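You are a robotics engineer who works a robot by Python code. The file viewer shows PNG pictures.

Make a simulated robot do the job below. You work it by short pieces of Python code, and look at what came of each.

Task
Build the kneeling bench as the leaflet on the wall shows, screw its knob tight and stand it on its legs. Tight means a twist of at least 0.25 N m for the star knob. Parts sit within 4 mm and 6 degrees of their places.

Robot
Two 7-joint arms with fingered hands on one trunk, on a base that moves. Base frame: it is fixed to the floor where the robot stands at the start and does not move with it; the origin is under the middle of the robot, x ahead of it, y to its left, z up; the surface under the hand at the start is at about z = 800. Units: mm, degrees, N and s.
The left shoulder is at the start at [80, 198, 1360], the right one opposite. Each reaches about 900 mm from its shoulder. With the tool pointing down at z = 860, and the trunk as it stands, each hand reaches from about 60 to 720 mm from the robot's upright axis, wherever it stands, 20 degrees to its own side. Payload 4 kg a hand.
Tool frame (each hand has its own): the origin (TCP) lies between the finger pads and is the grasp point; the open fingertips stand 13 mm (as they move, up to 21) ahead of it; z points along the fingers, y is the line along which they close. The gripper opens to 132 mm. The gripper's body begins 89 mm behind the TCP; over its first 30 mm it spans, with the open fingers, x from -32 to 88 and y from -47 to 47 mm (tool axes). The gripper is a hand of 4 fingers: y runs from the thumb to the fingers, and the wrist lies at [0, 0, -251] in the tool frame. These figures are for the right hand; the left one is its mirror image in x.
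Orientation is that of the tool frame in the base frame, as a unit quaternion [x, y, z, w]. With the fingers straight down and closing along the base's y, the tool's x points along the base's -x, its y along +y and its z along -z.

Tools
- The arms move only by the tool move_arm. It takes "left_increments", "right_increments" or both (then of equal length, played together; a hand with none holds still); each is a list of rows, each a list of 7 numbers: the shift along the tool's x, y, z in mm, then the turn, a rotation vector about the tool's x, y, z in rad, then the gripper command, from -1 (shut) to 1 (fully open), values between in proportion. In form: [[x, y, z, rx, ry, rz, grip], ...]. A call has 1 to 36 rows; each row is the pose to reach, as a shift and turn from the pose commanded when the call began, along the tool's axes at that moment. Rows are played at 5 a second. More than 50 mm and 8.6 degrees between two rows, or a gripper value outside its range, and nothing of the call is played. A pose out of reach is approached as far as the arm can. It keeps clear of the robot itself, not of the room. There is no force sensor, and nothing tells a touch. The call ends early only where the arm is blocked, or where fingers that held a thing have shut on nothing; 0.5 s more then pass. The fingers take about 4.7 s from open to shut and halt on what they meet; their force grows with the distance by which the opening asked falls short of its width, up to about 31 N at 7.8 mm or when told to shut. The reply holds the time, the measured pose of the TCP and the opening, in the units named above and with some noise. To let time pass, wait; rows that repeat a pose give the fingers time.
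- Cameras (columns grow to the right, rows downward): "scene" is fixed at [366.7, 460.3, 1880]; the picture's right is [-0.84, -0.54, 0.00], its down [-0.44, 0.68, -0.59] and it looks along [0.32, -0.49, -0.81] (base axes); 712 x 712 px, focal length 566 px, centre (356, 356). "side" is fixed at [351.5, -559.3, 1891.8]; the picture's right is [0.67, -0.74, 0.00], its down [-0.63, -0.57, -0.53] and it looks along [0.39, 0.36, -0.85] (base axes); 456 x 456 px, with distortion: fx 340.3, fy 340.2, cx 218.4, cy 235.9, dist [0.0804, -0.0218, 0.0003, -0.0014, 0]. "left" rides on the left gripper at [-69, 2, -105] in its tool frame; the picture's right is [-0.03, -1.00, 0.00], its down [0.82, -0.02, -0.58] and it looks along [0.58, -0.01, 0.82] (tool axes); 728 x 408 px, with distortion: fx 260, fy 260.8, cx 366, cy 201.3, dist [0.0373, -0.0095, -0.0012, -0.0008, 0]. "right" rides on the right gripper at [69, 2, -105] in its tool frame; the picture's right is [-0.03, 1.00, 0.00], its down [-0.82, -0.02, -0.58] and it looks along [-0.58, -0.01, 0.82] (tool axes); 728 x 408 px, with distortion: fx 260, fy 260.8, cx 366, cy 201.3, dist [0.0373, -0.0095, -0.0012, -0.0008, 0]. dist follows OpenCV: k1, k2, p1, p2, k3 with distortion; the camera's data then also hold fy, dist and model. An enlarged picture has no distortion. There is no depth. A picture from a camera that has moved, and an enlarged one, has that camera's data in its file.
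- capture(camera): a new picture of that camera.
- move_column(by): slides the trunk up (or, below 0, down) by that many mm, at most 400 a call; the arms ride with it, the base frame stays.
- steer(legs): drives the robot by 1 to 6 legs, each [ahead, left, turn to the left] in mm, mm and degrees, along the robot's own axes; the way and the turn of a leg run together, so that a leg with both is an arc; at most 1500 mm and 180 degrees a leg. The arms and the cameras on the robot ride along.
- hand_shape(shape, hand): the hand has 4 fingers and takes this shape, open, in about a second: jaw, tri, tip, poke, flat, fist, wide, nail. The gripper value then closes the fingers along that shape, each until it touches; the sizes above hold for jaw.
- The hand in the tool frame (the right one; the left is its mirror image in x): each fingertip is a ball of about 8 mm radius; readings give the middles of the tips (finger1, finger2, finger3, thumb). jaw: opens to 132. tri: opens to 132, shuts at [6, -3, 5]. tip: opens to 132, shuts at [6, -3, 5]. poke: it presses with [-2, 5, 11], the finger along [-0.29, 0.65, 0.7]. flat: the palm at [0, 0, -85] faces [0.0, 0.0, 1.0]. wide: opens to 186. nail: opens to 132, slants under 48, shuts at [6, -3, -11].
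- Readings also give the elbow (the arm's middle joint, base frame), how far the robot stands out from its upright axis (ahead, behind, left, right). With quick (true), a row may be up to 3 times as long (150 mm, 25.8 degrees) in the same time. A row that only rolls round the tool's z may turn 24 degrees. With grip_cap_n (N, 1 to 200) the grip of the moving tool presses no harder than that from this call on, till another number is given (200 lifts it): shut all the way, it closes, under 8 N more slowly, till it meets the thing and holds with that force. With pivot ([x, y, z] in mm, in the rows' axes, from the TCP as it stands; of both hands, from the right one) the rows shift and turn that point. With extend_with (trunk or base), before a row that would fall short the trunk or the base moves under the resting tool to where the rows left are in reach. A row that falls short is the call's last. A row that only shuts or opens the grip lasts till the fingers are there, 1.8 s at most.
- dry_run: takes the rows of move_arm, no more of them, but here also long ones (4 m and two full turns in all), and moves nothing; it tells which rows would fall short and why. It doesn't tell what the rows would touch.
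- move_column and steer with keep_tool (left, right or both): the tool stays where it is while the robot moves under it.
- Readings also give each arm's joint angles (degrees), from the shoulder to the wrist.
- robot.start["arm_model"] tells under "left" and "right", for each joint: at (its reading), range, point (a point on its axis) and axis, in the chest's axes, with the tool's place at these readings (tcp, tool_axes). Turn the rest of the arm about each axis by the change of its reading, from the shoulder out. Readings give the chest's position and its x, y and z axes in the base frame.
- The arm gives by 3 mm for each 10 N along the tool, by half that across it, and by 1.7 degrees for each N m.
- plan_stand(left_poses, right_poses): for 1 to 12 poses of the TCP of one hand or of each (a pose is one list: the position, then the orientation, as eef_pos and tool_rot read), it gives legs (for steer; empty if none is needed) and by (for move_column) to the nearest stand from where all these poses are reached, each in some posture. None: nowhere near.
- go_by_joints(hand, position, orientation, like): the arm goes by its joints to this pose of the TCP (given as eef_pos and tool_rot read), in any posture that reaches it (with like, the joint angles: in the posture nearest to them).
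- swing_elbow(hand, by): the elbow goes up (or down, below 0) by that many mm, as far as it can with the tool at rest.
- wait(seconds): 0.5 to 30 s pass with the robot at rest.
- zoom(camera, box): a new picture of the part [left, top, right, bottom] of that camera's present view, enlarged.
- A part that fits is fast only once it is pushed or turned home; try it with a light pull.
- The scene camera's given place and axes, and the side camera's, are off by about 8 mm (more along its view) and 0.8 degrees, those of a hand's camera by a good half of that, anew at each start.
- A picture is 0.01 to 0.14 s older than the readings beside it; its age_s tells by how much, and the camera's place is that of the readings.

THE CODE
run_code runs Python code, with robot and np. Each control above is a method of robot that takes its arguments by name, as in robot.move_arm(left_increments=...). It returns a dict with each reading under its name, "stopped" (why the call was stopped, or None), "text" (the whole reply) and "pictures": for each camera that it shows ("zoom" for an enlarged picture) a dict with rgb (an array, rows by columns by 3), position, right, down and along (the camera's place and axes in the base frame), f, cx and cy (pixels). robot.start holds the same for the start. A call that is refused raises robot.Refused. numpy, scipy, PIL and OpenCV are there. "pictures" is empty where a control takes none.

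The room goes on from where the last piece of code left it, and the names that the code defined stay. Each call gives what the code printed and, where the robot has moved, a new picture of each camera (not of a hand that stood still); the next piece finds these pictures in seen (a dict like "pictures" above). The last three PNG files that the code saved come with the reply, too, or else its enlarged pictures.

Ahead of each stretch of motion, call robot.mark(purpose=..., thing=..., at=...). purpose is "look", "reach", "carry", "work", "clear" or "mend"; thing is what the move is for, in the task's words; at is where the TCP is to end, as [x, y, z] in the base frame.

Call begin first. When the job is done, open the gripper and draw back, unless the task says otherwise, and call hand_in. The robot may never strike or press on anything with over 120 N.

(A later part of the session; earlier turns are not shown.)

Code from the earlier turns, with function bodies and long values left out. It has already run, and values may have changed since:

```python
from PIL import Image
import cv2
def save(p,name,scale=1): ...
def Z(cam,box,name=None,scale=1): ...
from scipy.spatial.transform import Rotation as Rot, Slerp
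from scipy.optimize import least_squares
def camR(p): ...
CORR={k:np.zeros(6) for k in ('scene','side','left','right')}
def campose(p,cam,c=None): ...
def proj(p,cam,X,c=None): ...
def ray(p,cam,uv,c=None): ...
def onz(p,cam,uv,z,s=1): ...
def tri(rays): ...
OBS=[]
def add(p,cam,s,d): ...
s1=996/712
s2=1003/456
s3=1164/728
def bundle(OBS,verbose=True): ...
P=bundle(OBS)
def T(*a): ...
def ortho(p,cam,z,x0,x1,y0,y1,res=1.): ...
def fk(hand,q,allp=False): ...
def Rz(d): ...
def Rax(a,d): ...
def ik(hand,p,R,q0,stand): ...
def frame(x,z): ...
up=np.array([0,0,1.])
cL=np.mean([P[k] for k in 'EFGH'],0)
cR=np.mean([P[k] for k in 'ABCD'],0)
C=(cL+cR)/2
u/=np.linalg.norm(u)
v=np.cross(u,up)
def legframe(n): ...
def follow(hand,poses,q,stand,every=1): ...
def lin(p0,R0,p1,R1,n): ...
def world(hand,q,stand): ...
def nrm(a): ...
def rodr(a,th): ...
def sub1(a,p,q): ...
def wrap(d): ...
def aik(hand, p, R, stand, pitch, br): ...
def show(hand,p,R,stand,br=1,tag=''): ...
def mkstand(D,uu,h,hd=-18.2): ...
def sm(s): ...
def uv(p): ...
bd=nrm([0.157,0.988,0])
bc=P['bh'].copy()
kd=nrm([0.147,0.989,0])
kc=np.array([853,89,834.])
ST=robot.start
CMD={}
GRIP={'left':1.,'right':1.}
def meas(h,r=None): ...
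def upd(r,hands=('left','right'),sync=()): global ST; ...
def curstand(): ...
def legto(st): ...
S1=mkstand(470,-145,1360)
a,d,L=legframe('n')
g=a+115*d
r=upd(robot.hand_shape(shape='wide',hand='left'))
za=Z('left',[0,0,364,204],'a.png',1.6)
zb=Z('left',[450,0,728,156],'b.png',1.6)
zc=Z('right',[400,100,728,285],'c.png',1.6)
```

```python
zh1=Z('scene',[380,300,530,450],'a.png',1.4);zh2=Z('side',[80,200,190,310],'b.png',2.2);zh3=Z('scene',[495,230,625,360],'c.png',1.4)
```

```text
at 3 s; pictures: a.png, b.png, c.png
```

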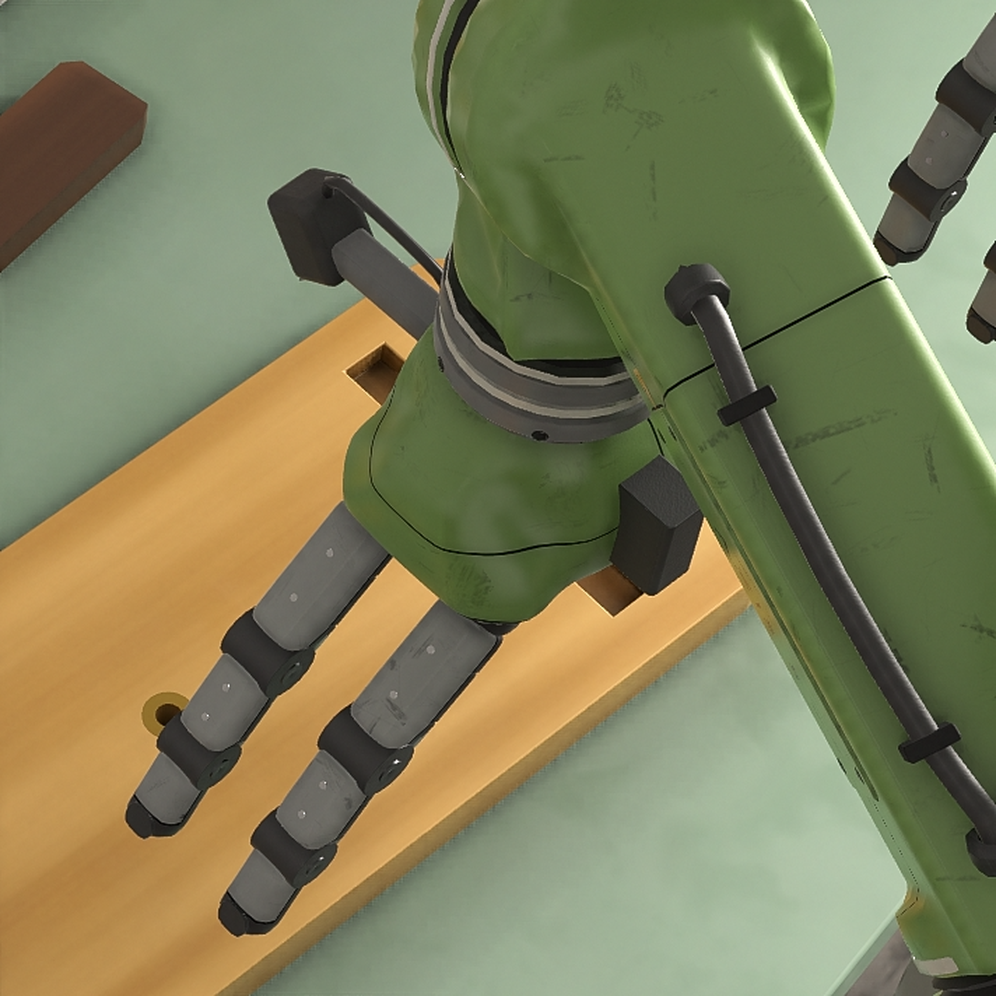

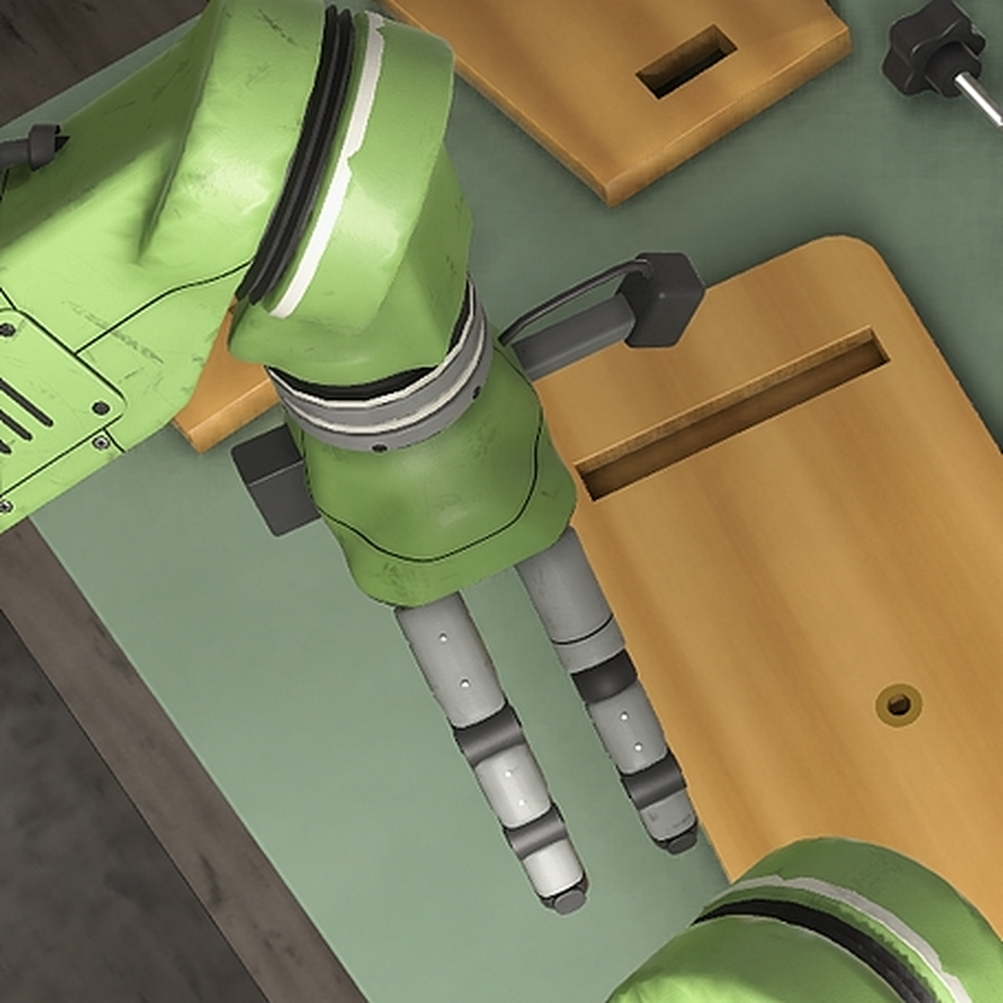

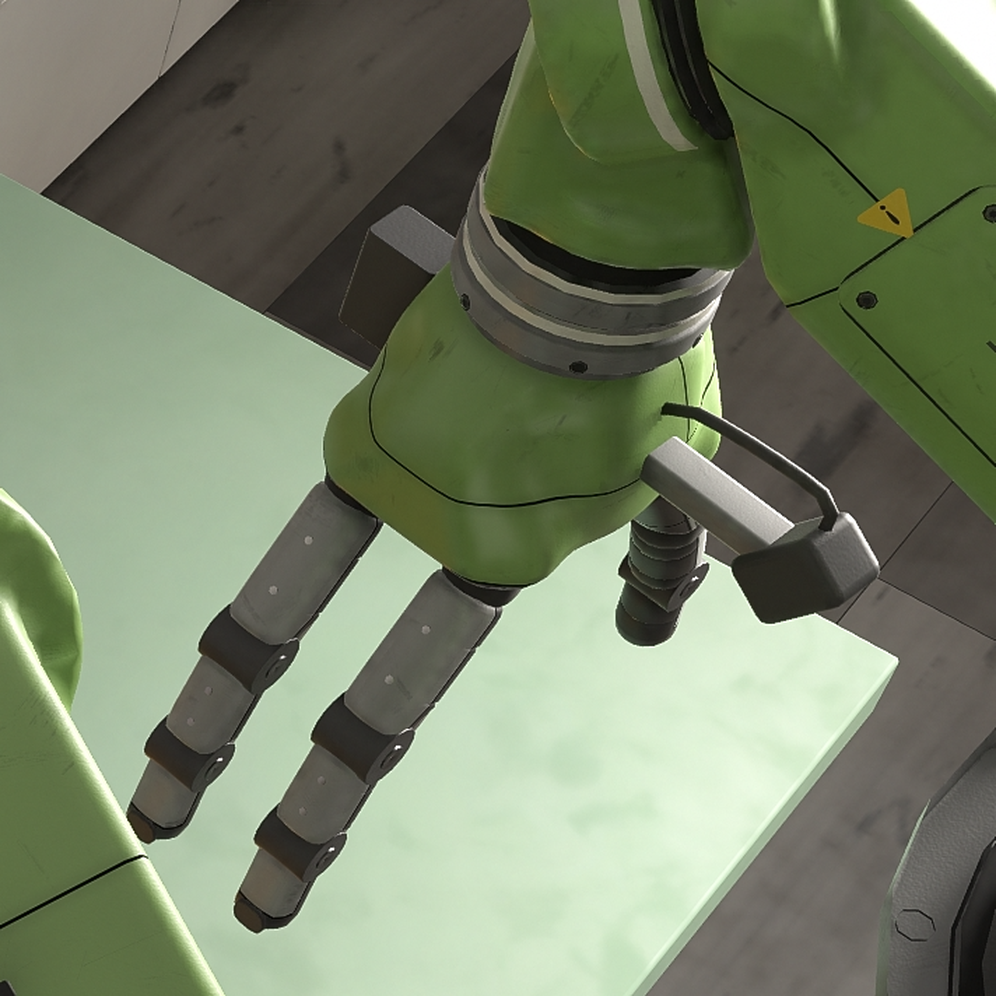

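```python
add(za,'left',s3,dict(H=(624,79),G=(695,80),nh1=(270,250),nh4=(221,261),nh2=(363,378),nh3=(319,387),n_np=(219,75),n_nm=(497,480)))
add(zb,'left',s3,dict(D=(308,138),C=(398,141)))
add(zc,'right',s3,dict(C=(258,119),D=(322,116),A=(246,435),B=(196,436),F=(960,413),E=(1008,411),ktip=(1009,575)))
P=bundle(OBS)
for k in ['A','C','E','G','nut','nh1','n_np','ktip']:print(k,P[k])
def toolray(p,cam,uv_,s,h,pose=None):
    t,d=ray(p,cam,np.array(uv_)/s);pp,R=pose or meas(h);return R.T@(t-pp),R.T@d
def onplane(r,ax,val): t,d=r;return t+d*(val-t[ax])/d[ax]
for nm,uv_,x in (('dist',(628,210),28),('mid',(772,420),29.5),('dist2',(494,493),-8),('tip',(520,195),18)):
    print(nm,onplane(toolray(zc,'right',uv_,s3,'right'),0,x))
print('wide dist',onplane(toolray(za,'left',(265,500),s3,'left'),0,-28))
print(onplane(toolray(seen['left'],'left',(78,157),1,'left'),0,-28),onplane(toolray(seen['left'],'left',(76,207),1,'left'),0,-29.5))
for uv_,x in (((297,672),-7),((219,768),-8),((397,765),29),((318,864),28)): print('wide',onplane(toolray(zh1,'scene',uv_,s1,'left'),0,x))
for uv_,x in (((279,665),-7),((214,768),-8),((396,753),29),((326,857),28)): print('jaw',onplane(toolray(zh3,'scene',uv_,s1,'right'),0,x))
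pl,Rl=meas('left')
for a_,b_ in (((329,186),(647,263)),((703,510),(247,487)),((671,527),(231,447))):
    X,e=T((zh1,'scene',s1,a_),(zh2,'side',s2,b_));print(Rl.T@(X-pl),e)
```

```text
rms 0.34728175251187443
scene [ -2.49  -5.41 -10.35] [-0.   -0.61  0.43]
side [  1.54  -2.08 -10.01] [-0.2  -0.06  0.34]
left [0.15 3.17 0.97] [-0.03  0.13 -0.14]
right [-2.11 -3.73  8.03] [0.59 0.21 0.22]
A [ 651.25 -274.61  820.66]
C [ 520.92 -252.21  821.19]
E [745.68  10.21 818.91]
G [615.09  33.13 819.51]
nut [ 633.52 -120.54  820.2 ]
nh1 [615.68 193.48 815.33]
n_np [656.92 167.47 814.59]
ktip [854.32  37.73 820.52]
dist [ 28.    66.71 -17.98]
mid [ 29.5   53.9  -50.68]
dist2 [ -8.    66.57 -17.66]
tip [18.   73.84  6.55]
wide dist [-28.    82.58 -32.97]
[-28.    83.23 -33.92] [-29.5   60.81 -59.57]
wide [ -7.    67.86 -58.92]
wide [ -8.   91.4 -34.3]
wide [ 29.    66.99 -59.34]
wide [ 28.    89.69 -32.43]
jaw [ -7.    59.51 -51.02]
jaw [ -8.    71.32 -18.43]
jaw [ 29.    57.47 -49.42]
jaw [ 28.    69.86 -16.72]
[ -77.53    2.17 -137.93] [0.8165730230079017, 0.8165730230079854]
[  48.49   -5.15 -129.21] [0.0535373382429253, 0.05353733824267429]
[  48.13    6.69 -133.  ] [0.28821407720947667, 0.28821407720943376]
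at 3 s; pictures: none, as the robot has not moved
```

```python
def meta(p): return {k:v for k,v in p.items() if k!='rgb'}
O2=[]  # name or fixed X, cam, meta, uv, stand, reading, sigma
for n,cam,p,uv_ in OBS:
    st=0 if (cam in('scene','side') or abs(p['position'][0]-298.7)<1) else 1
    O2.append((n,cam,p,uv_,st,(cam,tuple(p['position'])) if cam in('left','right') else None,.7))
SID=1
def add2(p,cam,s,d,sig=.7):
    for k,x in d.items(): O2.append((k,cam,meta(p),np.array(x,float)/s,SID,(cam,tuple(p['position'])) if cam in('left','right') else None,sig))
def addtool(p,cam,s,pose,st,L,sig=2.):
    for X,x in L: O2.append((pose[0]+pose[1]@np.array(X,float),cam,meta(p),np.array(x,float)/s,st,('t',tuple(pose[0])),sig))
m1=Z('scene',[420,430,640,650]);m2=Z('side',[0,200,150,350])
addtool(m1,'scene',s1,meas('left',robot.start),0,[((-18,74,5),(112,780)),((18,74,5),(215,847))],3)
addtool(m1,'scene',s1,meas('right',robot.start),0,[((-18,74,5),(426,101)),((18,74,5),(517,148))],3)
addtool(m2,'side',s2,meas('right',robot.start),0,[((18,-74,5),(752,937)),((-18,-74,5),(823,866))],2)
addtool(zh1,'scene',s1,meas('left'),1,[((-18,101,-12.5),(150,812)),((18,101,-12.5),(245,908))],3)
addtool(zh3,'scene',s1,meas('right'),1,[((-18,74,5),(157,810)),((18,74,5),(265,898))],3)
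addtool(zh2,'side',s2,meas('left'),1,[((18,-101,-12.5),(563,888)),((-18,-101,-12.5),(675,830))],2)
SOFF={}
def bundle2(verbose=True):
    # the world is the reading frame of the present stand SID
    cams=['scene','side','left','right']
    cnt={}
    for o in O2:
        if isinstance(o[0],str): cnt.setdefault(o[0],set()).add(tuple(o[2]['position']))
    names=sorted(n for n in cnt if len(cnt[n])>1)
    O=[o for o in O2 if not isinstance(o[0],str) or o[0] in names]
    sts=sorted({o[4] for o in O if o[5] is not None}-{SID});rds=sorted({o[5] for o in O if o[5] is not None})
    X0=np.array([tri([ray(o[2],o[1],o[3]) for o in O if isinstance(o[0],str) and o[0]==n])[0] for n in names])
    ci=np.array([cams.index(o[1]) for o in O]);Rc=np.array([camR(o[2]) for o in O]);tc=np.array([o[2]['position'] for o in O])
    xy=[];ff=[]
    for o in O:
        t,d=ray(o[2],o[1],o[3],np.zeros(6));d=camR(o[2]).T@d;xy.append(d[:2]/d[2]);ff.append(o[2]['f']/o[6])
    xy=np.array(xy);ff=np.array(ff)
    ni=np.array([names.index(o[0]) if isinstance(o[0],str) else -1 for o in O]);Xf=np.array([np.zeros(3) if isinstance(o[0],str) else o[0] for o in O])
    si=np.array([sts.index(o[4]) if (o[5] is not None and o[4]!=SID) else len(sts) for o in O]);ri=np.array([rds.index(o[5]) if o[5] is not None else len(rds) for o in O])
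    ishand=ci>=2;n1=24+3*len(sts);n2=n1+6*len(rds);c0=np.array([100.,-100,0])
    def res(x):
        Cc=x[:24].reshape(4,6);So=np.r_[x[24:n1],0,0,0].reshape(-1,3);Rd=np.r_[x[n1:n2],np.zeros(6)].reshape(-1,6);X=x[n2:].reshape(-1,3)
        Rs=Rot.from_rotvec(np.c_[np.zeros((len(So),2)),So[:,2]]).as_matrix()[si];ts=np.c_[So[:,:2],np.zeros(len(So))][si]+Rd[ri,:3]
        t=tc+np.einsum('nij,nj->ni',Rc,Cc[ci,:3]);R=Rc@Rot.from_rotvec(Cc[:,3:]).as_matrix()[ci]
        t=np.where(ishand[:,None],np.einsum('nij,nj->ni',Rs,t-c0)+c0+ts,t);R=np.where(ishand[:,None,None],Rot.from_rotvec(Rd[:,3:]).as_matrix()[ri]@Rs@R,R)
        W=np.where((ni>=0)[:,None],X[ni],np.einsum('nij,nj->ni',Rs,Xf-c0)+c0+ts)
        Y=np.einsum('nji,nj->ni',R,W-t);r=(Y[:,:2]/Y[:,2:]-xy)*ff[:,None]
        pr=Cc/(np.array([1,1,.55,.55])[:,None]*np.array([4.6,4.6,7,.008,.008,.008]))
        return np.r_[r.ravel(),pr.ravel(),(So[:-1]/[5,5,.007]).ravel(),(Rd[:-1]/[.5,.5,.5,.001,.001,.001]).ravel()]
    x0=np.r_[np.concatenate([CORR[c] for c in cams]),np.zeros(n2-24),X0.ravel()]
    s=least_squares(res,x0,x_scale='jac',loss='soft_l1',f_scale=2.)
    for i,c in enumerate(cams): CORR[c]=s.x[6*i:6*i+6]
    cov=np.linalg.inv(s.jac.T@s.jac);sd=np.sqrt(np.diag(cov))
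    if verbose:
        r=s.fun[:2*len(O)].reshape(-1,2);print('rms',np.sqrt(np.mean(r**2)),'worst',[(O[i][0],O[i][1],np.round(r[i],1)) for i in np.argsort(-np.abs(r).max(1))[:3]])
        for i,c in enumerate(cams): print(c,CORR[c][:3],np.degrees(CORR[c][3:]),'sd',sd[6*i:6*i+3])
        for i,k in enumerate(sts): print('stand',k,s.x[24+3*i:27+3*i]*[1,1,57.3])
        j=names.index('nut');print('sd nut',sd[n2+3*j:n2+3*j+3])
    return dict(zip(names,s.x[n2:].reshape(-1,3)))
P=bundle2()
for k in ['A','C','E','G','nut','nh1','n_np','ktip']:print(k,P[k])
save(seen['side'],'a.png')
```

```text
rms 0.46780331672134184 worst [('n_nm', 'side', array([-2.1, -0.3])), ('ktip', 'right', array([-0.8, -1.2])), ('C', 'scene', array([ 0.3, -1.2]))]
scene [ 1.29 -4.22 -1.16] [ 0.16 -0.67  0.49] sd [3.03 3.17 3.12]
side [ 0.24 -4.79 -2.99] [-0.29 -0.08  0.34] sd [2.9  3.61 3.46]
left [ 0.94  4.53 -1.13] [-0.06  0.12 -0.17] sd [1.31 1.56 1.45]
right [-0.02 -1.58  5.87] [0.48 0.1  0.15] sd [1.11 1.26 1.48]
stand 0 [ 1.51  0.22 -0.16]
sd nut [1.05 0.98 1.71]
A [ 650.09 -273.57  826.9 ]
C [ 521.26 -251.27  826.87]
E [743.31   8.08 825.13]
G [614.25  30.91 825.65]
nut [ 632.48 -121.    826.37]
nh1 [614.78 189.36 821.57]
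n_np [655.53 163.63 820.86]
ktip [850.71  35.17 826.85]
at 3 s; pictures: a.png
```

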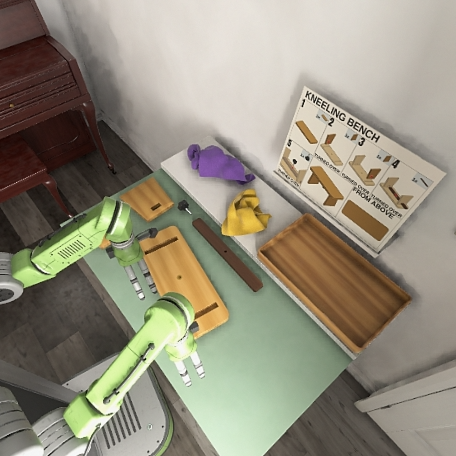

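```python
def rows_of(h,poses):
    p0,R0=CMD[h]
    return [[float(x) for x in np.r_[R0.T@(p-p0),Rot.from_matrix(R0.T@R).as_rotvec(),np.clip(g,-1,1)]] for p,R,g in poses]
def timing(fs,vmax=40,wmax=7.5,nmin=2,ramp=2.5,wroll=None):
    S=np.linspace(0,1,201);c=np.zeros(200)
    for f in fs:
        X=[f(s) for s in S]
        dp=np.array([np.linalg.norm(X[i+1][0]-X[i][0]) for i in range(200)])/vmax
        dr=np.array([np.degrees(Rot.from_matrix(X[i+1][1]@X[i][1].T).magnitude()) for i in range(200)])/wmax
        c=np.maximum(c,np.maximum(dp,dr))
    c=np.r_[0,np.cumsum(c+1e-9)];n=max(nmin,int(np.ceil(c[-1]+min(ramp,c[-1]))))
    k=np.arange(n)+.5;w=np.minimum(1,np.minimum(k,n-k)/ramp);w=np.cumsum(w)/w.sum()
    return np.interp(w*c[-1],c,S)
def bez(pts):
    pts=[np.array(p,float) for p in pts]
    def f(s):
        q=pts
        while len(q)>1: q=[a*(1-s)+b*s for a,b in zip(q[:-1],q[1:])]
        return q[0]
    return f
def path(h,p,R=None,g=None,via=(),rs=(0,1),gs=(0,0.01),start=None):
    p0,R0=start or CMD[h];R=R0 if R is None else R;g0=GRIP[h];g=g0 if g is None else g
    B=bez([p0]+list(via)+[p]);rv=Rot.from_matrix(R@R0.T).as_rotvec()
    return lambda s:(B(s),Rot.from_rotvec(rv*np.clip((s-rs[0])/(rs[1]-rs[0]),0,1)).as_matrix()@R0,g0+(g-g0)*np.clip((s-gs[0])/(gs[1]-gs[0]),0,1))
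def play(dry=False,opt={},**poses):
    kw={h+'_increments':rows_of(h,ps) for h,ps in poses.items()}
    if dry: r=robot.dry_run(**kw);print('rows',[len(x) for x in kw.values()],r['text']);return r
    r=robot.move_arm(**kw,**opt)
    for h,ps in poses.items(): CMD[h]=(np.array(ps[-1][0]),ps[-1][1]);GRIP[h]=ps[-1][2]
    upd(r,hands=tuple(poses))
    if r['stopped']: print(r['text'])
    return r
def run(dry=False,opt={},vmax=40,wmax=7.5,nmin=2,**fs):
    S=timing(list(fs.values()),vmax,wmax,nmin)
    return play(dry,opt,**{h:[f(s) for s in S] for h,f in fs.items()})
def gw(w,mx=132): return 2*w/mx-1
CMD['left']=meas('left');CMD['right']=meas('right')
DG=92
a,d,L=legframe('n');g=a+DG*d;g[2]=885;Rg=frame(-d,-up)
f=path('left',g,Rg,gw(172,186),via=[g+[0,0,90]])
run(True,left=f)
robot.mark(purpose='reach',thing='first leg',at=[g[0],g[1],814])
r=run(left=f)
za=Z('left',[150,100,578,340],'a.png',1.6);save(r['pictures']['left'],'b.png',1.6)
```

```text
rows [17] left hand would fall short: row 4, 5, 6, 7, 8, 9, 10, 11, 12, 13, 14, 15, 16, 17 (row 4: the arm would meet the robot's body; short by 40.0 mm and 7.0 degrees; another posture of the arm reaches the last pose; with extend_with the robot looks for a place from which the rows are in reach)
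left fingertips at the last pose, as now bent (base frame): [[503.0, 290.0, 898.0], [499.0, 254.0, 898.0], [700.0, 233.0, 898.0], [704.0, 268.0, 900.0]]
t 4.4 stopped None base [137.2, -115.2, -18.3] chest [137.4, -115.0, 1355.9]
left [ 536.1  -12.9 1000.4] err [ -65.65 -274.91  115.4 ] [ -0.1   -0.09 -91.91] w 170.4 q [5.9, -59.5, 92.6, 82.9, 112.1, 157.0, -153.3] 
  tips [[-18.2, 93.4, -8.2], [18.5, 93.7, -8.3], [17.6, -95.1, -8.2], [-17.8, -94.2, -7.8]]
Traceback (most recent call last):
  File "code17", line 45, in <module>
    za=Z('left',[150,100,578,340],'a.png',1.6);save(r['pictures']['left'],'b.png',1.6)
                                                    ~~~~~~~~~~~~~^^^^^^^^
KeyError: 'left'
at 4 s; pictures: scene, left, side, a.png
```

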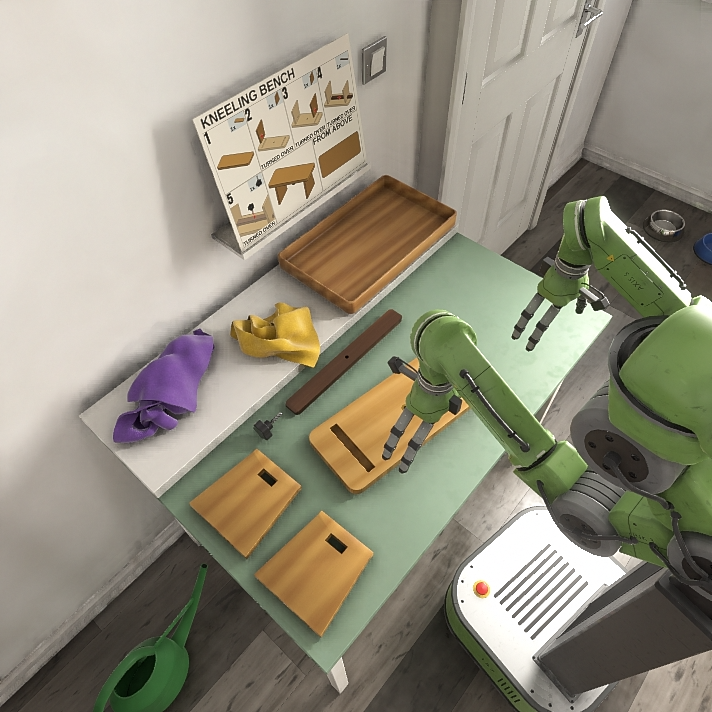

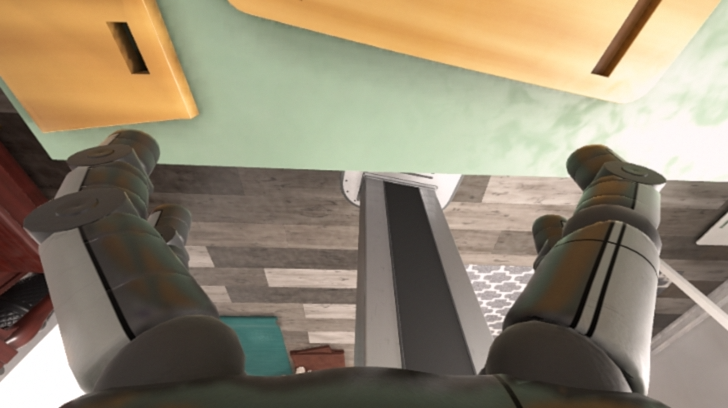

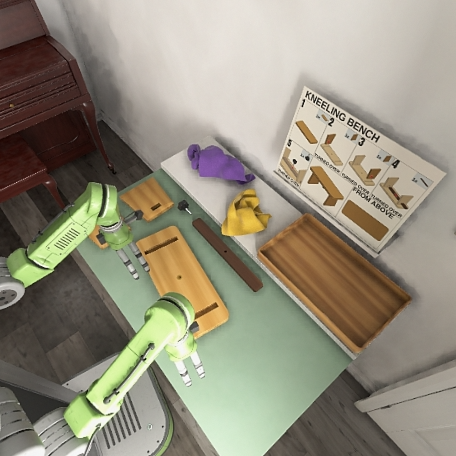

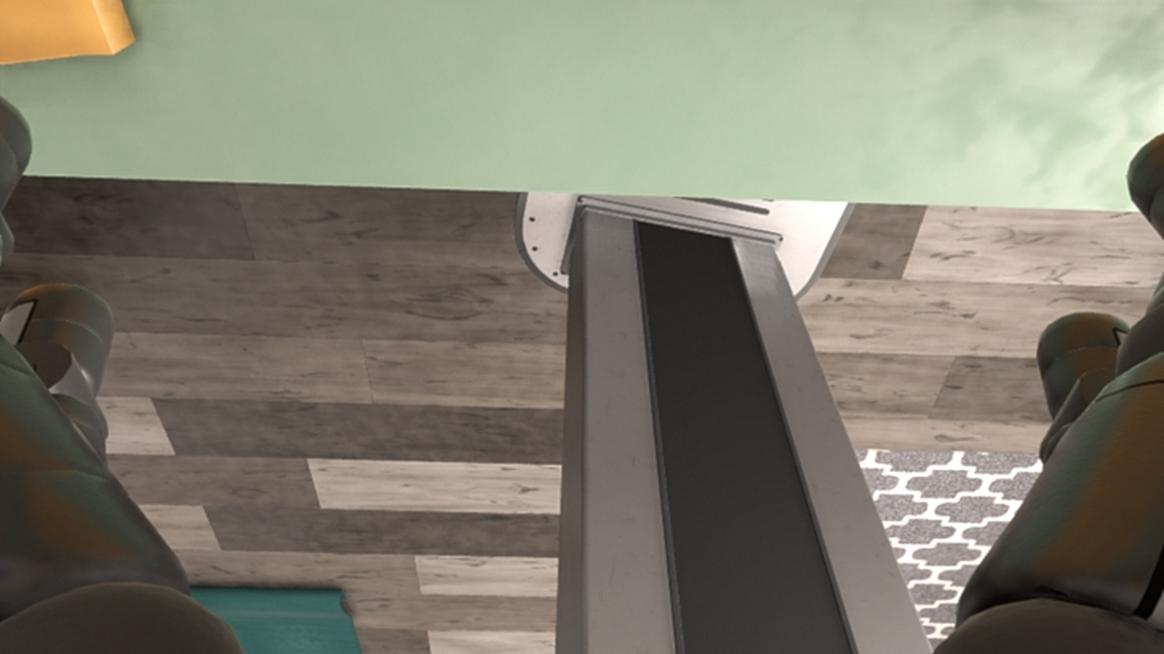

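```python
print(r['text'])
CMD['left']=meas('left')
for via in ([[640,0,930],[680,200,900]],[[660,-20,930],[700,250,900]],[[620,10,930]],[[660,20,920]]):
    f=path('left',g,Rg,gw(172,186),via=via);rr=run(True,left=f)
print(rr.keys())
za=Z('left',[0,0,364,204],'a.png',1.6);zb=Z('left',[450,0,728,156],'b.png',1.6)
```

```text
clock: 4.4
left_eef_pos: [536.1, -12.9, 1000.4]
left_tool_rot: [0.07, 0.998, -0.001, 0.0]
left_gripper_width: 170.4
left_shape: wide
left_fingertips: [[-18.2, 93.4, -8.2], [18.5, 93.7, -8.3], [17.6, -95.1, -8.2], [-17.8, -94.2, -7.8]]
left_joint angles: [5.9, -59.5, 92.6, 82.9, 112.1, 157.0, -153.3]
left_elbow: [252.9, 51.7, 1151.1]
left hand out of reach, approached as far as the arm can: row 4 (row 4: the arm would meet the robot's body; short by 40.0 mm and 7.0 degrees)
right_eef_pos: [447.2, -346.2, 1008.4]
right_tool_rot: [0.161, 0.987, 0.0, 0.0]
right_gripper_width: 131.7
right_shape: jaw
right_fingertips: [[18.1, 74.1, 4.5], [-18.0, 74.4, 5.2], [-17.6, -74.0, 6.3], [18.2, -73.9, 4.8]]
right_joint angles: [-14.9, -49.7, 92.3, 75.5, 105.4, 164.3, 30.2]
right_elbow: [158.9, -327.6, 1148.7]
left joints allow a turn about the tool's z of: [0.0, -330.0]
trunk travel left (down, up): [-769.0, 71.0]
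robot x, y, heading: [137.2, -115.2, -18.3]
stands out: [441.0, 275.0, 332.0, 297.0]
chest position: [137.4, -115.0, 1355.9]
chest axes: [[0.9476, -0.3194, -0.0008], [0.3194, 0.9476, 0.0], [0.0008, -0.0002, 1.0]]
rows [15] left hand would fall short: row 1, 2, 3, 4, 5, 6, 7, 8, 9, 10, 11, 12, 13, 14, 15 (row 1: the arm would meet the robot's body; short by 6.0 mm and 1.0 degrees; another posture of the arm reaches the last pose; with extend_with the robot looks for a place from which the rows are in reach)
left fingertips at the last pose, as now bent (base frame): [[512.0, 291.0, 893.0], [508.0, 256.0, 893.0], [695.0, 235.0, 893.0], [699.0, 271.0, 893.0]]
rows [15] left hand would fall short: row 1, 2, 3, 4, 5, 6, 7, 8, 9, 10, 11, 12, 13, 14, 15 (row 1: the arm would meet the robot's body; short by 6.0 mm and 1.0 degrees; another posture of the arm reaches the last pose; with extend_with the robot looks for a place from which the rows are in reach)
left fingertips at the last pose, as now bent (base frame): [[512.0, 291.0, 893.0], [508.0, 256.0, 893.0], [695.0, 235.0, 893.0], [699.0, 271.0, 893.0]]
rows [15] left hand would fall short: row 1, 2, 3, 4, 5, 6, 7, 8, 9, 10, 11, 12, 13, 14, 15 (row 1: the arm would meet the robot's body; short by 4.0 mm and 1.0 degrees; another posture of the arm reaches the last pose; with extend_with the robot looks for a place from which the rows are in reach)
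left fingertips at the last pose, as now bent (base frame): [[512.0, 291.0, 893.0], [508.0, 256.0, 893.0], [695.0, 235.0, 893.0], [699.0, 271.0, 893.0]]
rows [15] left hand would fall short: row 1, 2, 3, 4, 5, 6, 7, 8, 9, 10, 11, 12, 13, 14, 15 (row 1: the arm would meet the robot's body; short by 5.0 mm and 1.0 degrees; another posture of the arm reaches the last pose; with extend_with the robot looks for a place from which the rows are in reach)
left fingertips at the last pose, as now bent (base frame): [[512.0, 291.0, 893.0], [508.0, 256.0, 893.0], [695.0, 235.0, 893.0], [699.0, 271.0, 893.0]]
dict_keys(['stopped', 'text', 'left hand would fall short', 'left fingertips at the last pose, as now bent (base frame)', 'pictures'])
at 4 s; pictures: scene, side, a.png, b.png
```

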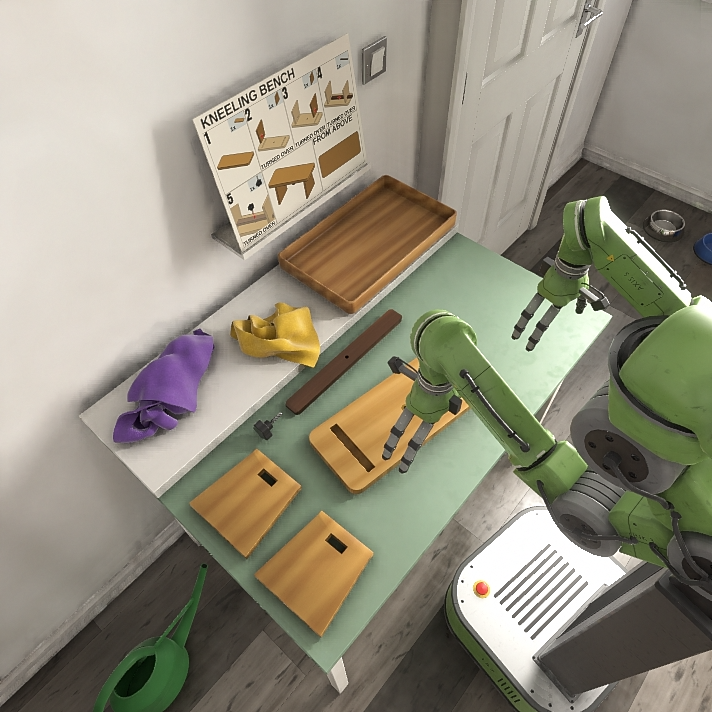

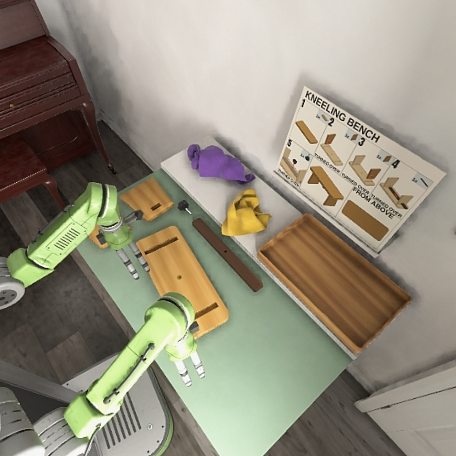

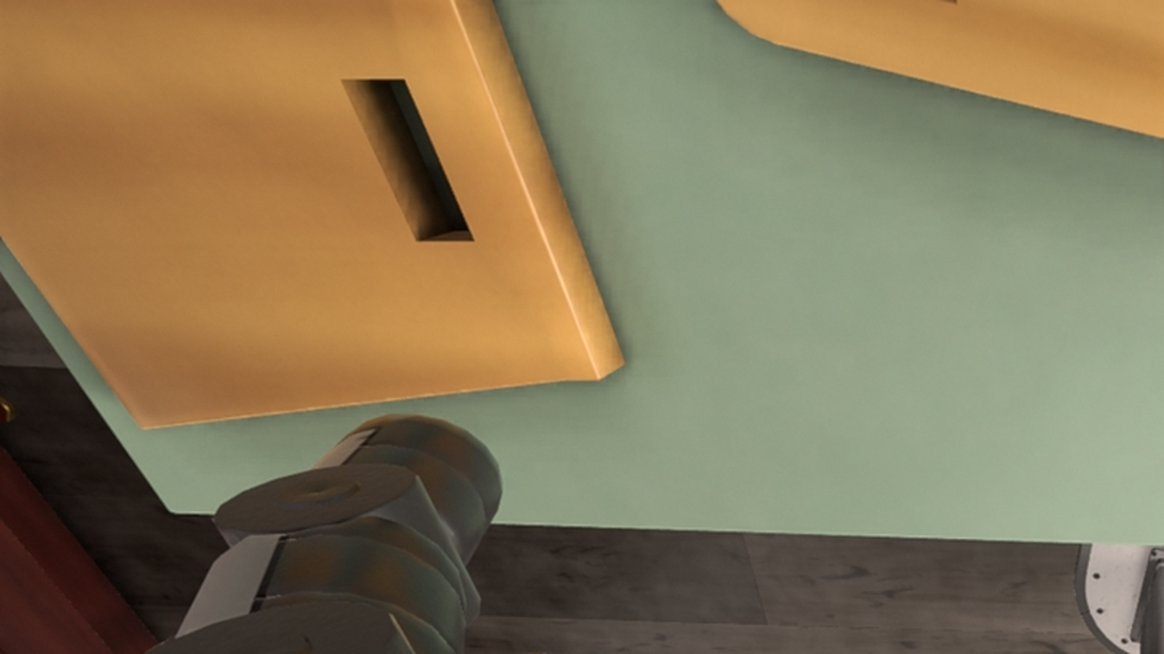

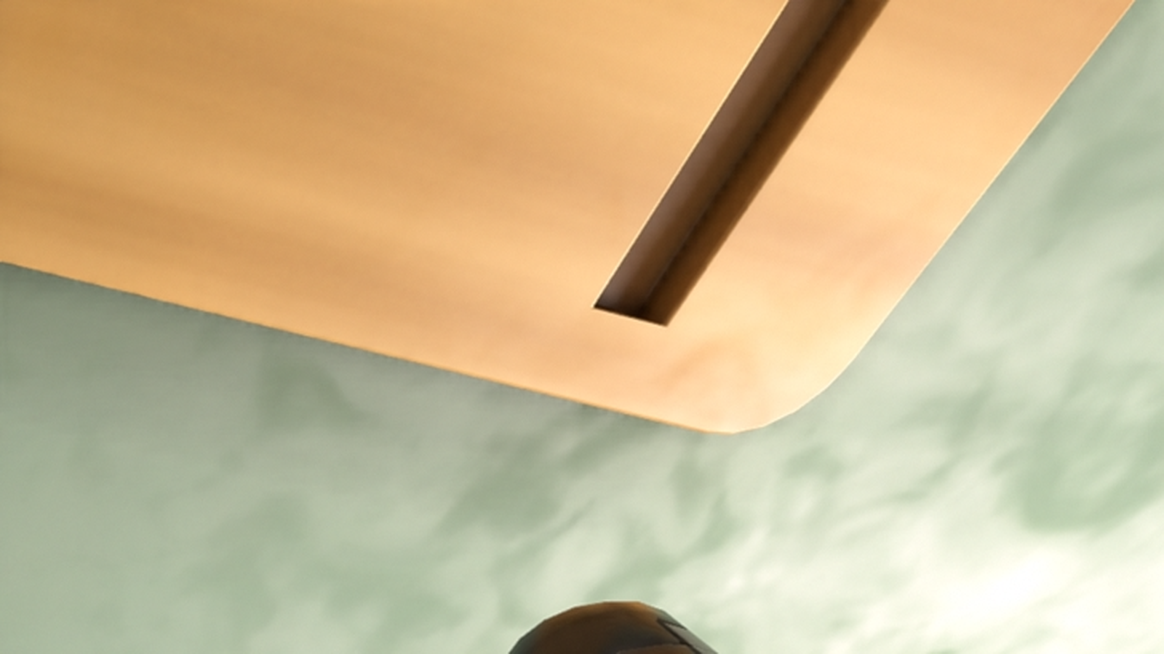

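```python
add2(za,'left',s3,dict(nh1=(405,79),nh4=(341,79),nh2=(474,241),nh3=(416,241),n_nm=(599,379),n_wm=(143,429)))
add2(zb,'left',s3,dict(D=(592,308),C=(668,327)))
for via in ([[660,-45,960],[720,150,900]],[[660,-60,980],[730,150,900]],[[640,-40,920],[680,150,900]],[[600,-40,900],[650,100,900]]):
    f=path('left',g,Rg,gw(172,186),via=via);rr=run(True,left=f)
```

```text
rows [15] left hand would fall short: row 3, 4, 5, 6, 7, 8, 9, 10, 11, 12, 13, 14, 15 (row 3: the arm would meet the robot's body; short by 24.0 mm and 6.0 degrees; another posture of the arm reaches the last pose; with extend_with the robot looks for a place from which the rows are in reach)
left fingertips at the last pose, as now bent (base frame): [[512.0, 291.0, 893.0], [508.0, 256.0, 893.0], [695.0, 235.0, 893.0], [699.0, 271.0, 893.0]]
rows [15] every row is in reach
left fingertips at the last pose, as now bent (base frame): [[512.0, 291.0, 893.0], [508.0, 256.0, 893.0], [695.0, 235.0, 893.0], [699.0, 271.0, 893.0]]
rows [15] left hand would fall short: row 3, 4, 5, 6, 7, 8, 9, 10, 11, 12, 13, 14, 15 (row 3: the arm would meet the robot's body; short by 24.0 mm and 6.0 degrees; another posture of the arm reaches the last pose; with extend_with the robot looks for a place from which the rows are in reach)
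left fingertips at the last pose, as now bent (base frame): [[512.0, 291.0, 893.0], [508.0, 256.0, 893.0], [695.0, 235.0, 893.0], [699.0, 271.0, 893.0]]
rows [15] every row is in reach
left fingertips at the last pose, as now bent (base frame): [[512.0, 291.0, 893.0], [508.0, 256.0, 893.0], [695.0, 235.0, 893.0], [699.0, 271.0, 893.0]]
at 4 s; pictures: scene, side
```

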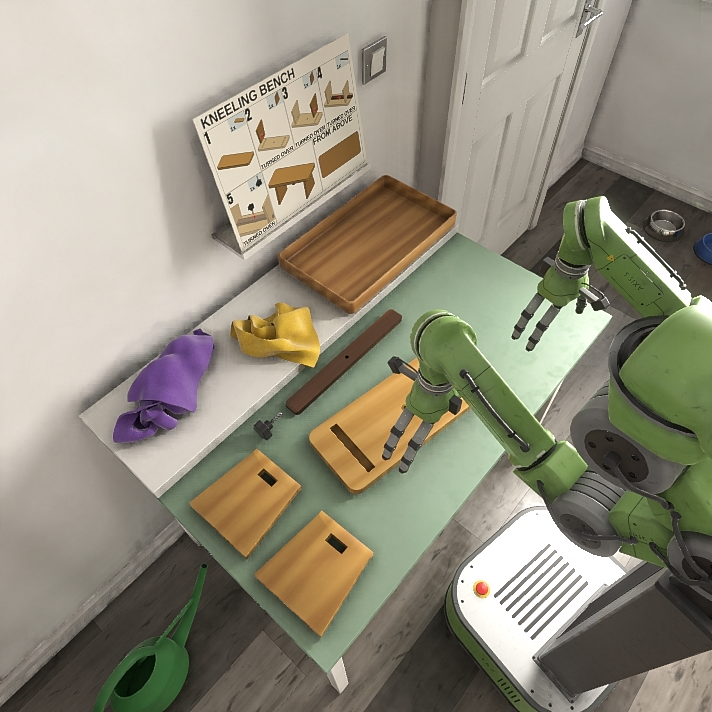

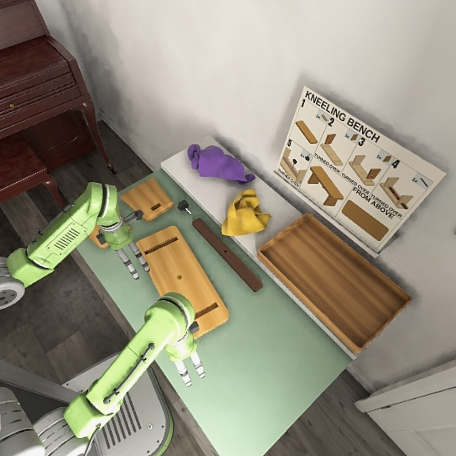

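```python
def play(dry=False,opt={},**poses):
    kw={h+'_increments':rows_of(h,ps) for h,ps in poses.items()}
    r=robot.dry_run(**kw);ok='fall short' not in r['text']
    if dry: print('rows',[len(x) for x in kw.values()],[l for l in r['text'].split('\n') if 'fingertips' not in l]);return ok
    if not ok: raise RuntimeError('not moved: '+r['text'])
    r=robot.move_arm(**kw,**opt)
    for h,ps in poses.items(): CMD[h]=(np.array(ps[-1][0]),ps[-1][1]);GRIP[h]=ps[-1][2]
    upd(r,hands=tuple(poses))
    for l in r['text'].split('\n'):
        if not l.startswith(('clock','left_','right_','trunk travel','robot x','stands out','chest')): print('>>',l)
    return r
r=run(left=f)
za=Z('left',[150,100,578,340],'a.png',1.6);zb=Z('left',[150,200,578,408],'b.png',1.6)
```

```text
t 8.8 stopped None base [137.2, -115.1, -18.3] chest [137.3, -113.5, 1356.0]
left [602.8 261.5 886.6] err [ 1.05 -0.51  1.6 ] [-0.16  0.01 -0.21] w 172.0 q [51.9, -11.9, 46.3, 74.4, 126.0, 140.1, -93.6] 
  tips [[-18.2, 93.4, -8.2], [18.5, 93.7, -8.3], [17.6, -95.1, -8.2], [-17.8, -94.2, -7.8]]
>> left joints allow a turn about the tool's z of: [90.0, -280.0]
at 9 s; pictures: scene, left, side, a.png, b.png
```

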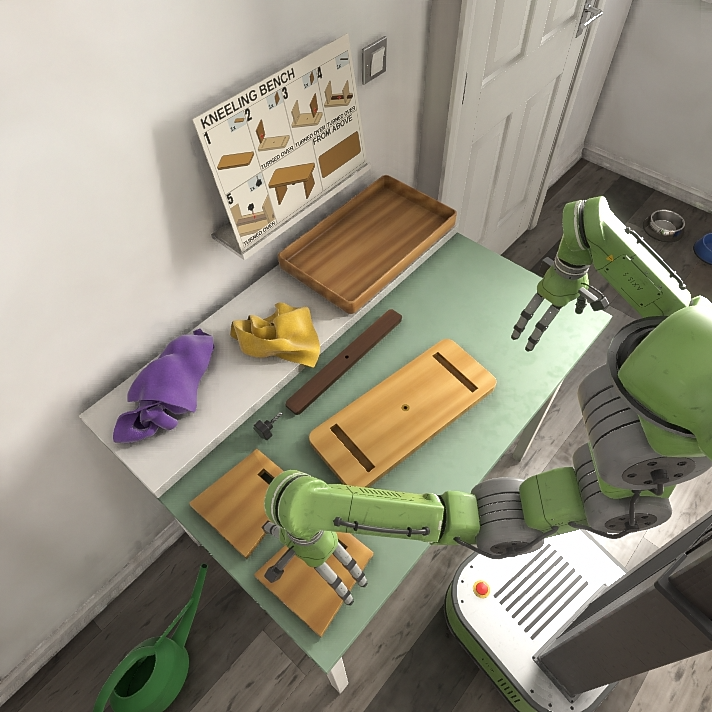

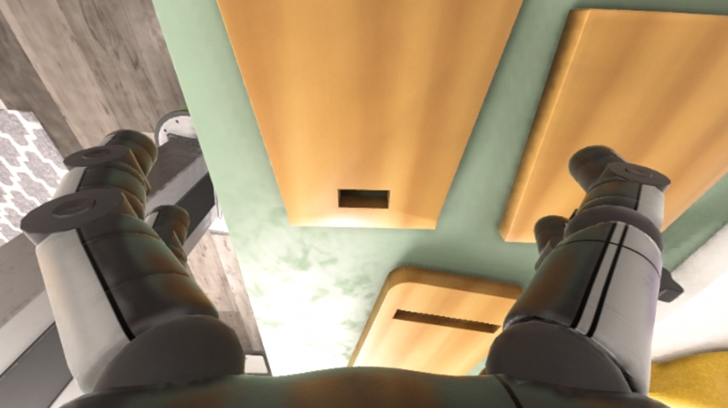

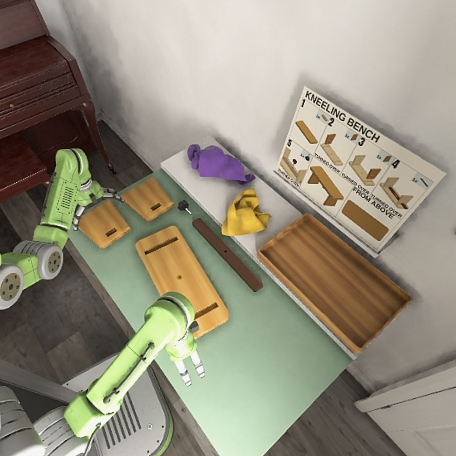

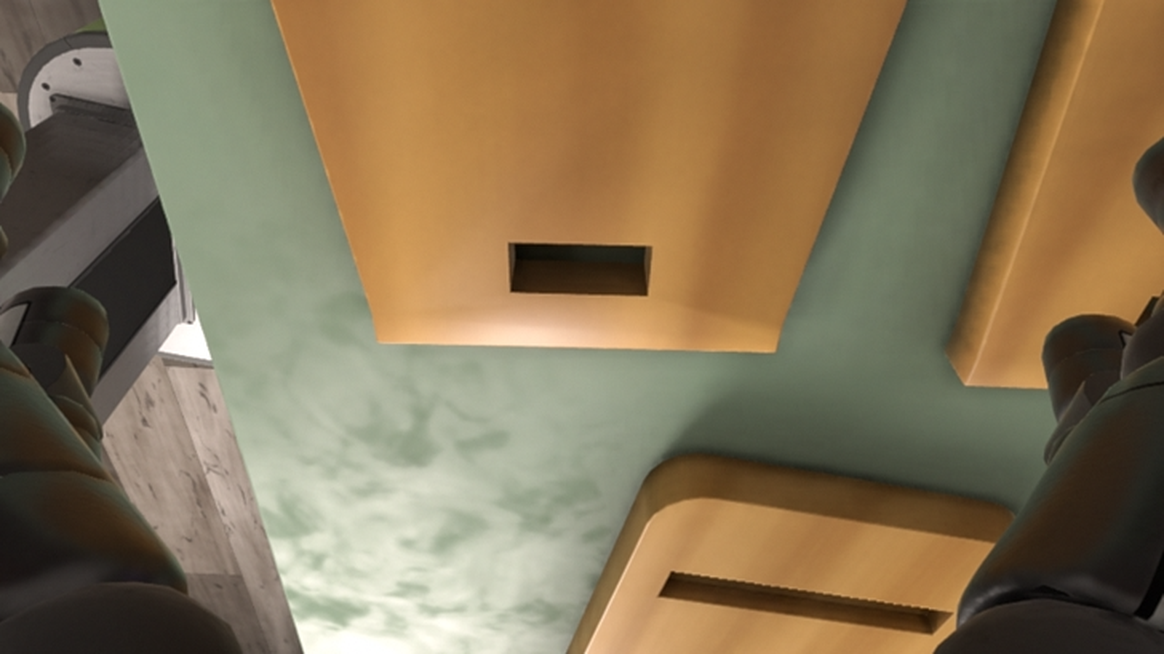

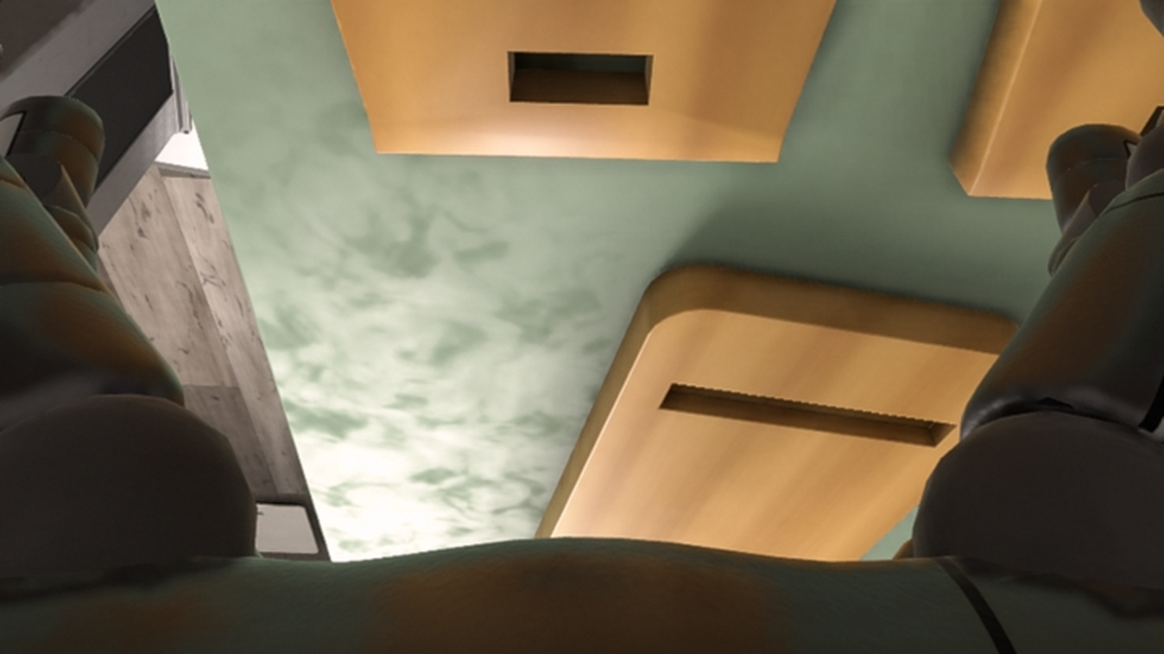

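```python
add2(za,'left',s3,dict(nh3=(508,242),nh4=(652,246),nh1=(648,296),nh2=(510,292),n_nm=(378,343),n_np=(776,352),f_nm=(966,385),H=(670,571),G=(657,598),F=(933,635),E=(955,612)))
P=bundle2()
for k in ['A','C','E','G','nut','nh1','nh3','n_np','n_nm','n_wm','f_np','f_wp','ktip']:print(k,P[k])
def draw(p,cam,pts,name=None,s=1.6,lines=(),circ=None,im=None):
    if im is None: im=np.array(Image.fromarray(np.asarray(p['rgb']).astype(np.uint8)).resize((int(p['rgb'].shape[1]*s),int(p['rgb'].shape[0]*s)),Image.LANCZOS))
    s=im.shape[1]/p['rgb'].shape[1]
    U=proj(p,cam,np.array(pts))*s-.5;t,R=campose(p,cam);I=lambda x:tuple(int(round(k*16)) for k in np.clip(x,-9000,9000))
    for X,x in zip(pts,U):
        rad=2 if circ is None else circ*p['f']*s/((np.array(X)-t)@R[:,2]);cv2.circle(im,I(x),int(abs(rad)*16),(255,0,0),1,cv2.LINE_AA,4)
    for i,j in lines: cv2.line(im,I(U[i]),I(U[j]),(0,80,255),1,cv2.LINE_AA,4)
    if name: Image.fromarray(im).save(name)
    return im
def tips(h):
    p,R=meas(h);return [p+R@np.array(t) for t in ST[h+'_fingertips']]
zc=Z('left',[20,110,270,250]);zd=Z('left',[470,120,720,260])
draw(zc,'left',tips('left'),'a.png',circ=8);draw(zd,'left',tips('left'),'b.png',circ=8)
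ze=Z('scene',[255,510,385,640]);draw(ze,'scene',tips('left'),'c.png',1.4,circ=8);
```

```text
rms 0.4829174528427953 worst [('n_nm', 'side', array([-2.1, -0.1])), (array([ 572.14,   13.17, 1020.71]), 'scene', array([ 1.5, -0.1])), ('H', 'scene', array([0.1, 1.4]))]
scene [ 2.2  -8.43 -8.53] [-0.07 -0.81  0.49] sd [2.82 3.08 2.09]
side [ 1.57 -3.75 -8.04] [-0.15 -0.16  0.33] sd [2.53 3.35 3.11]
left [ 0.67  6.19 -0.77] [ 0.01  0.01 -0.31] sd [0.88 1.14 1.19]
right [-0.11 -2.02  4.95] [0.44 0.19 0.18] sd [1.1  1.24 1.41]
stand 0 [ 0.67  1.31 -0.11]
sd nut [0.82 0.76 1.64]
A [ 650.89 -272.46  825.98]
C [ 521.18 -250.13  826.13]
E [744.48  10.83 824.69]
G [614.39  33.45 825.55]
nut [ 633.02 -119.13  825.75]
nh1 [615.09 192.99 821.46]
nh3 [575.3  215.63 821.24]
n_np [655.92 167.01 821.1 ]
n_nm [528.05 180.6  821.03]
n_wm [529.14 349.28 821.31]
f_np [847.33 130.68 820.1 ]
f_wp [885.59 295.37 819.88]
ktip [852.46  38.16 826.61]
at 9 s; pictures: a.png, b.png, c.png
```

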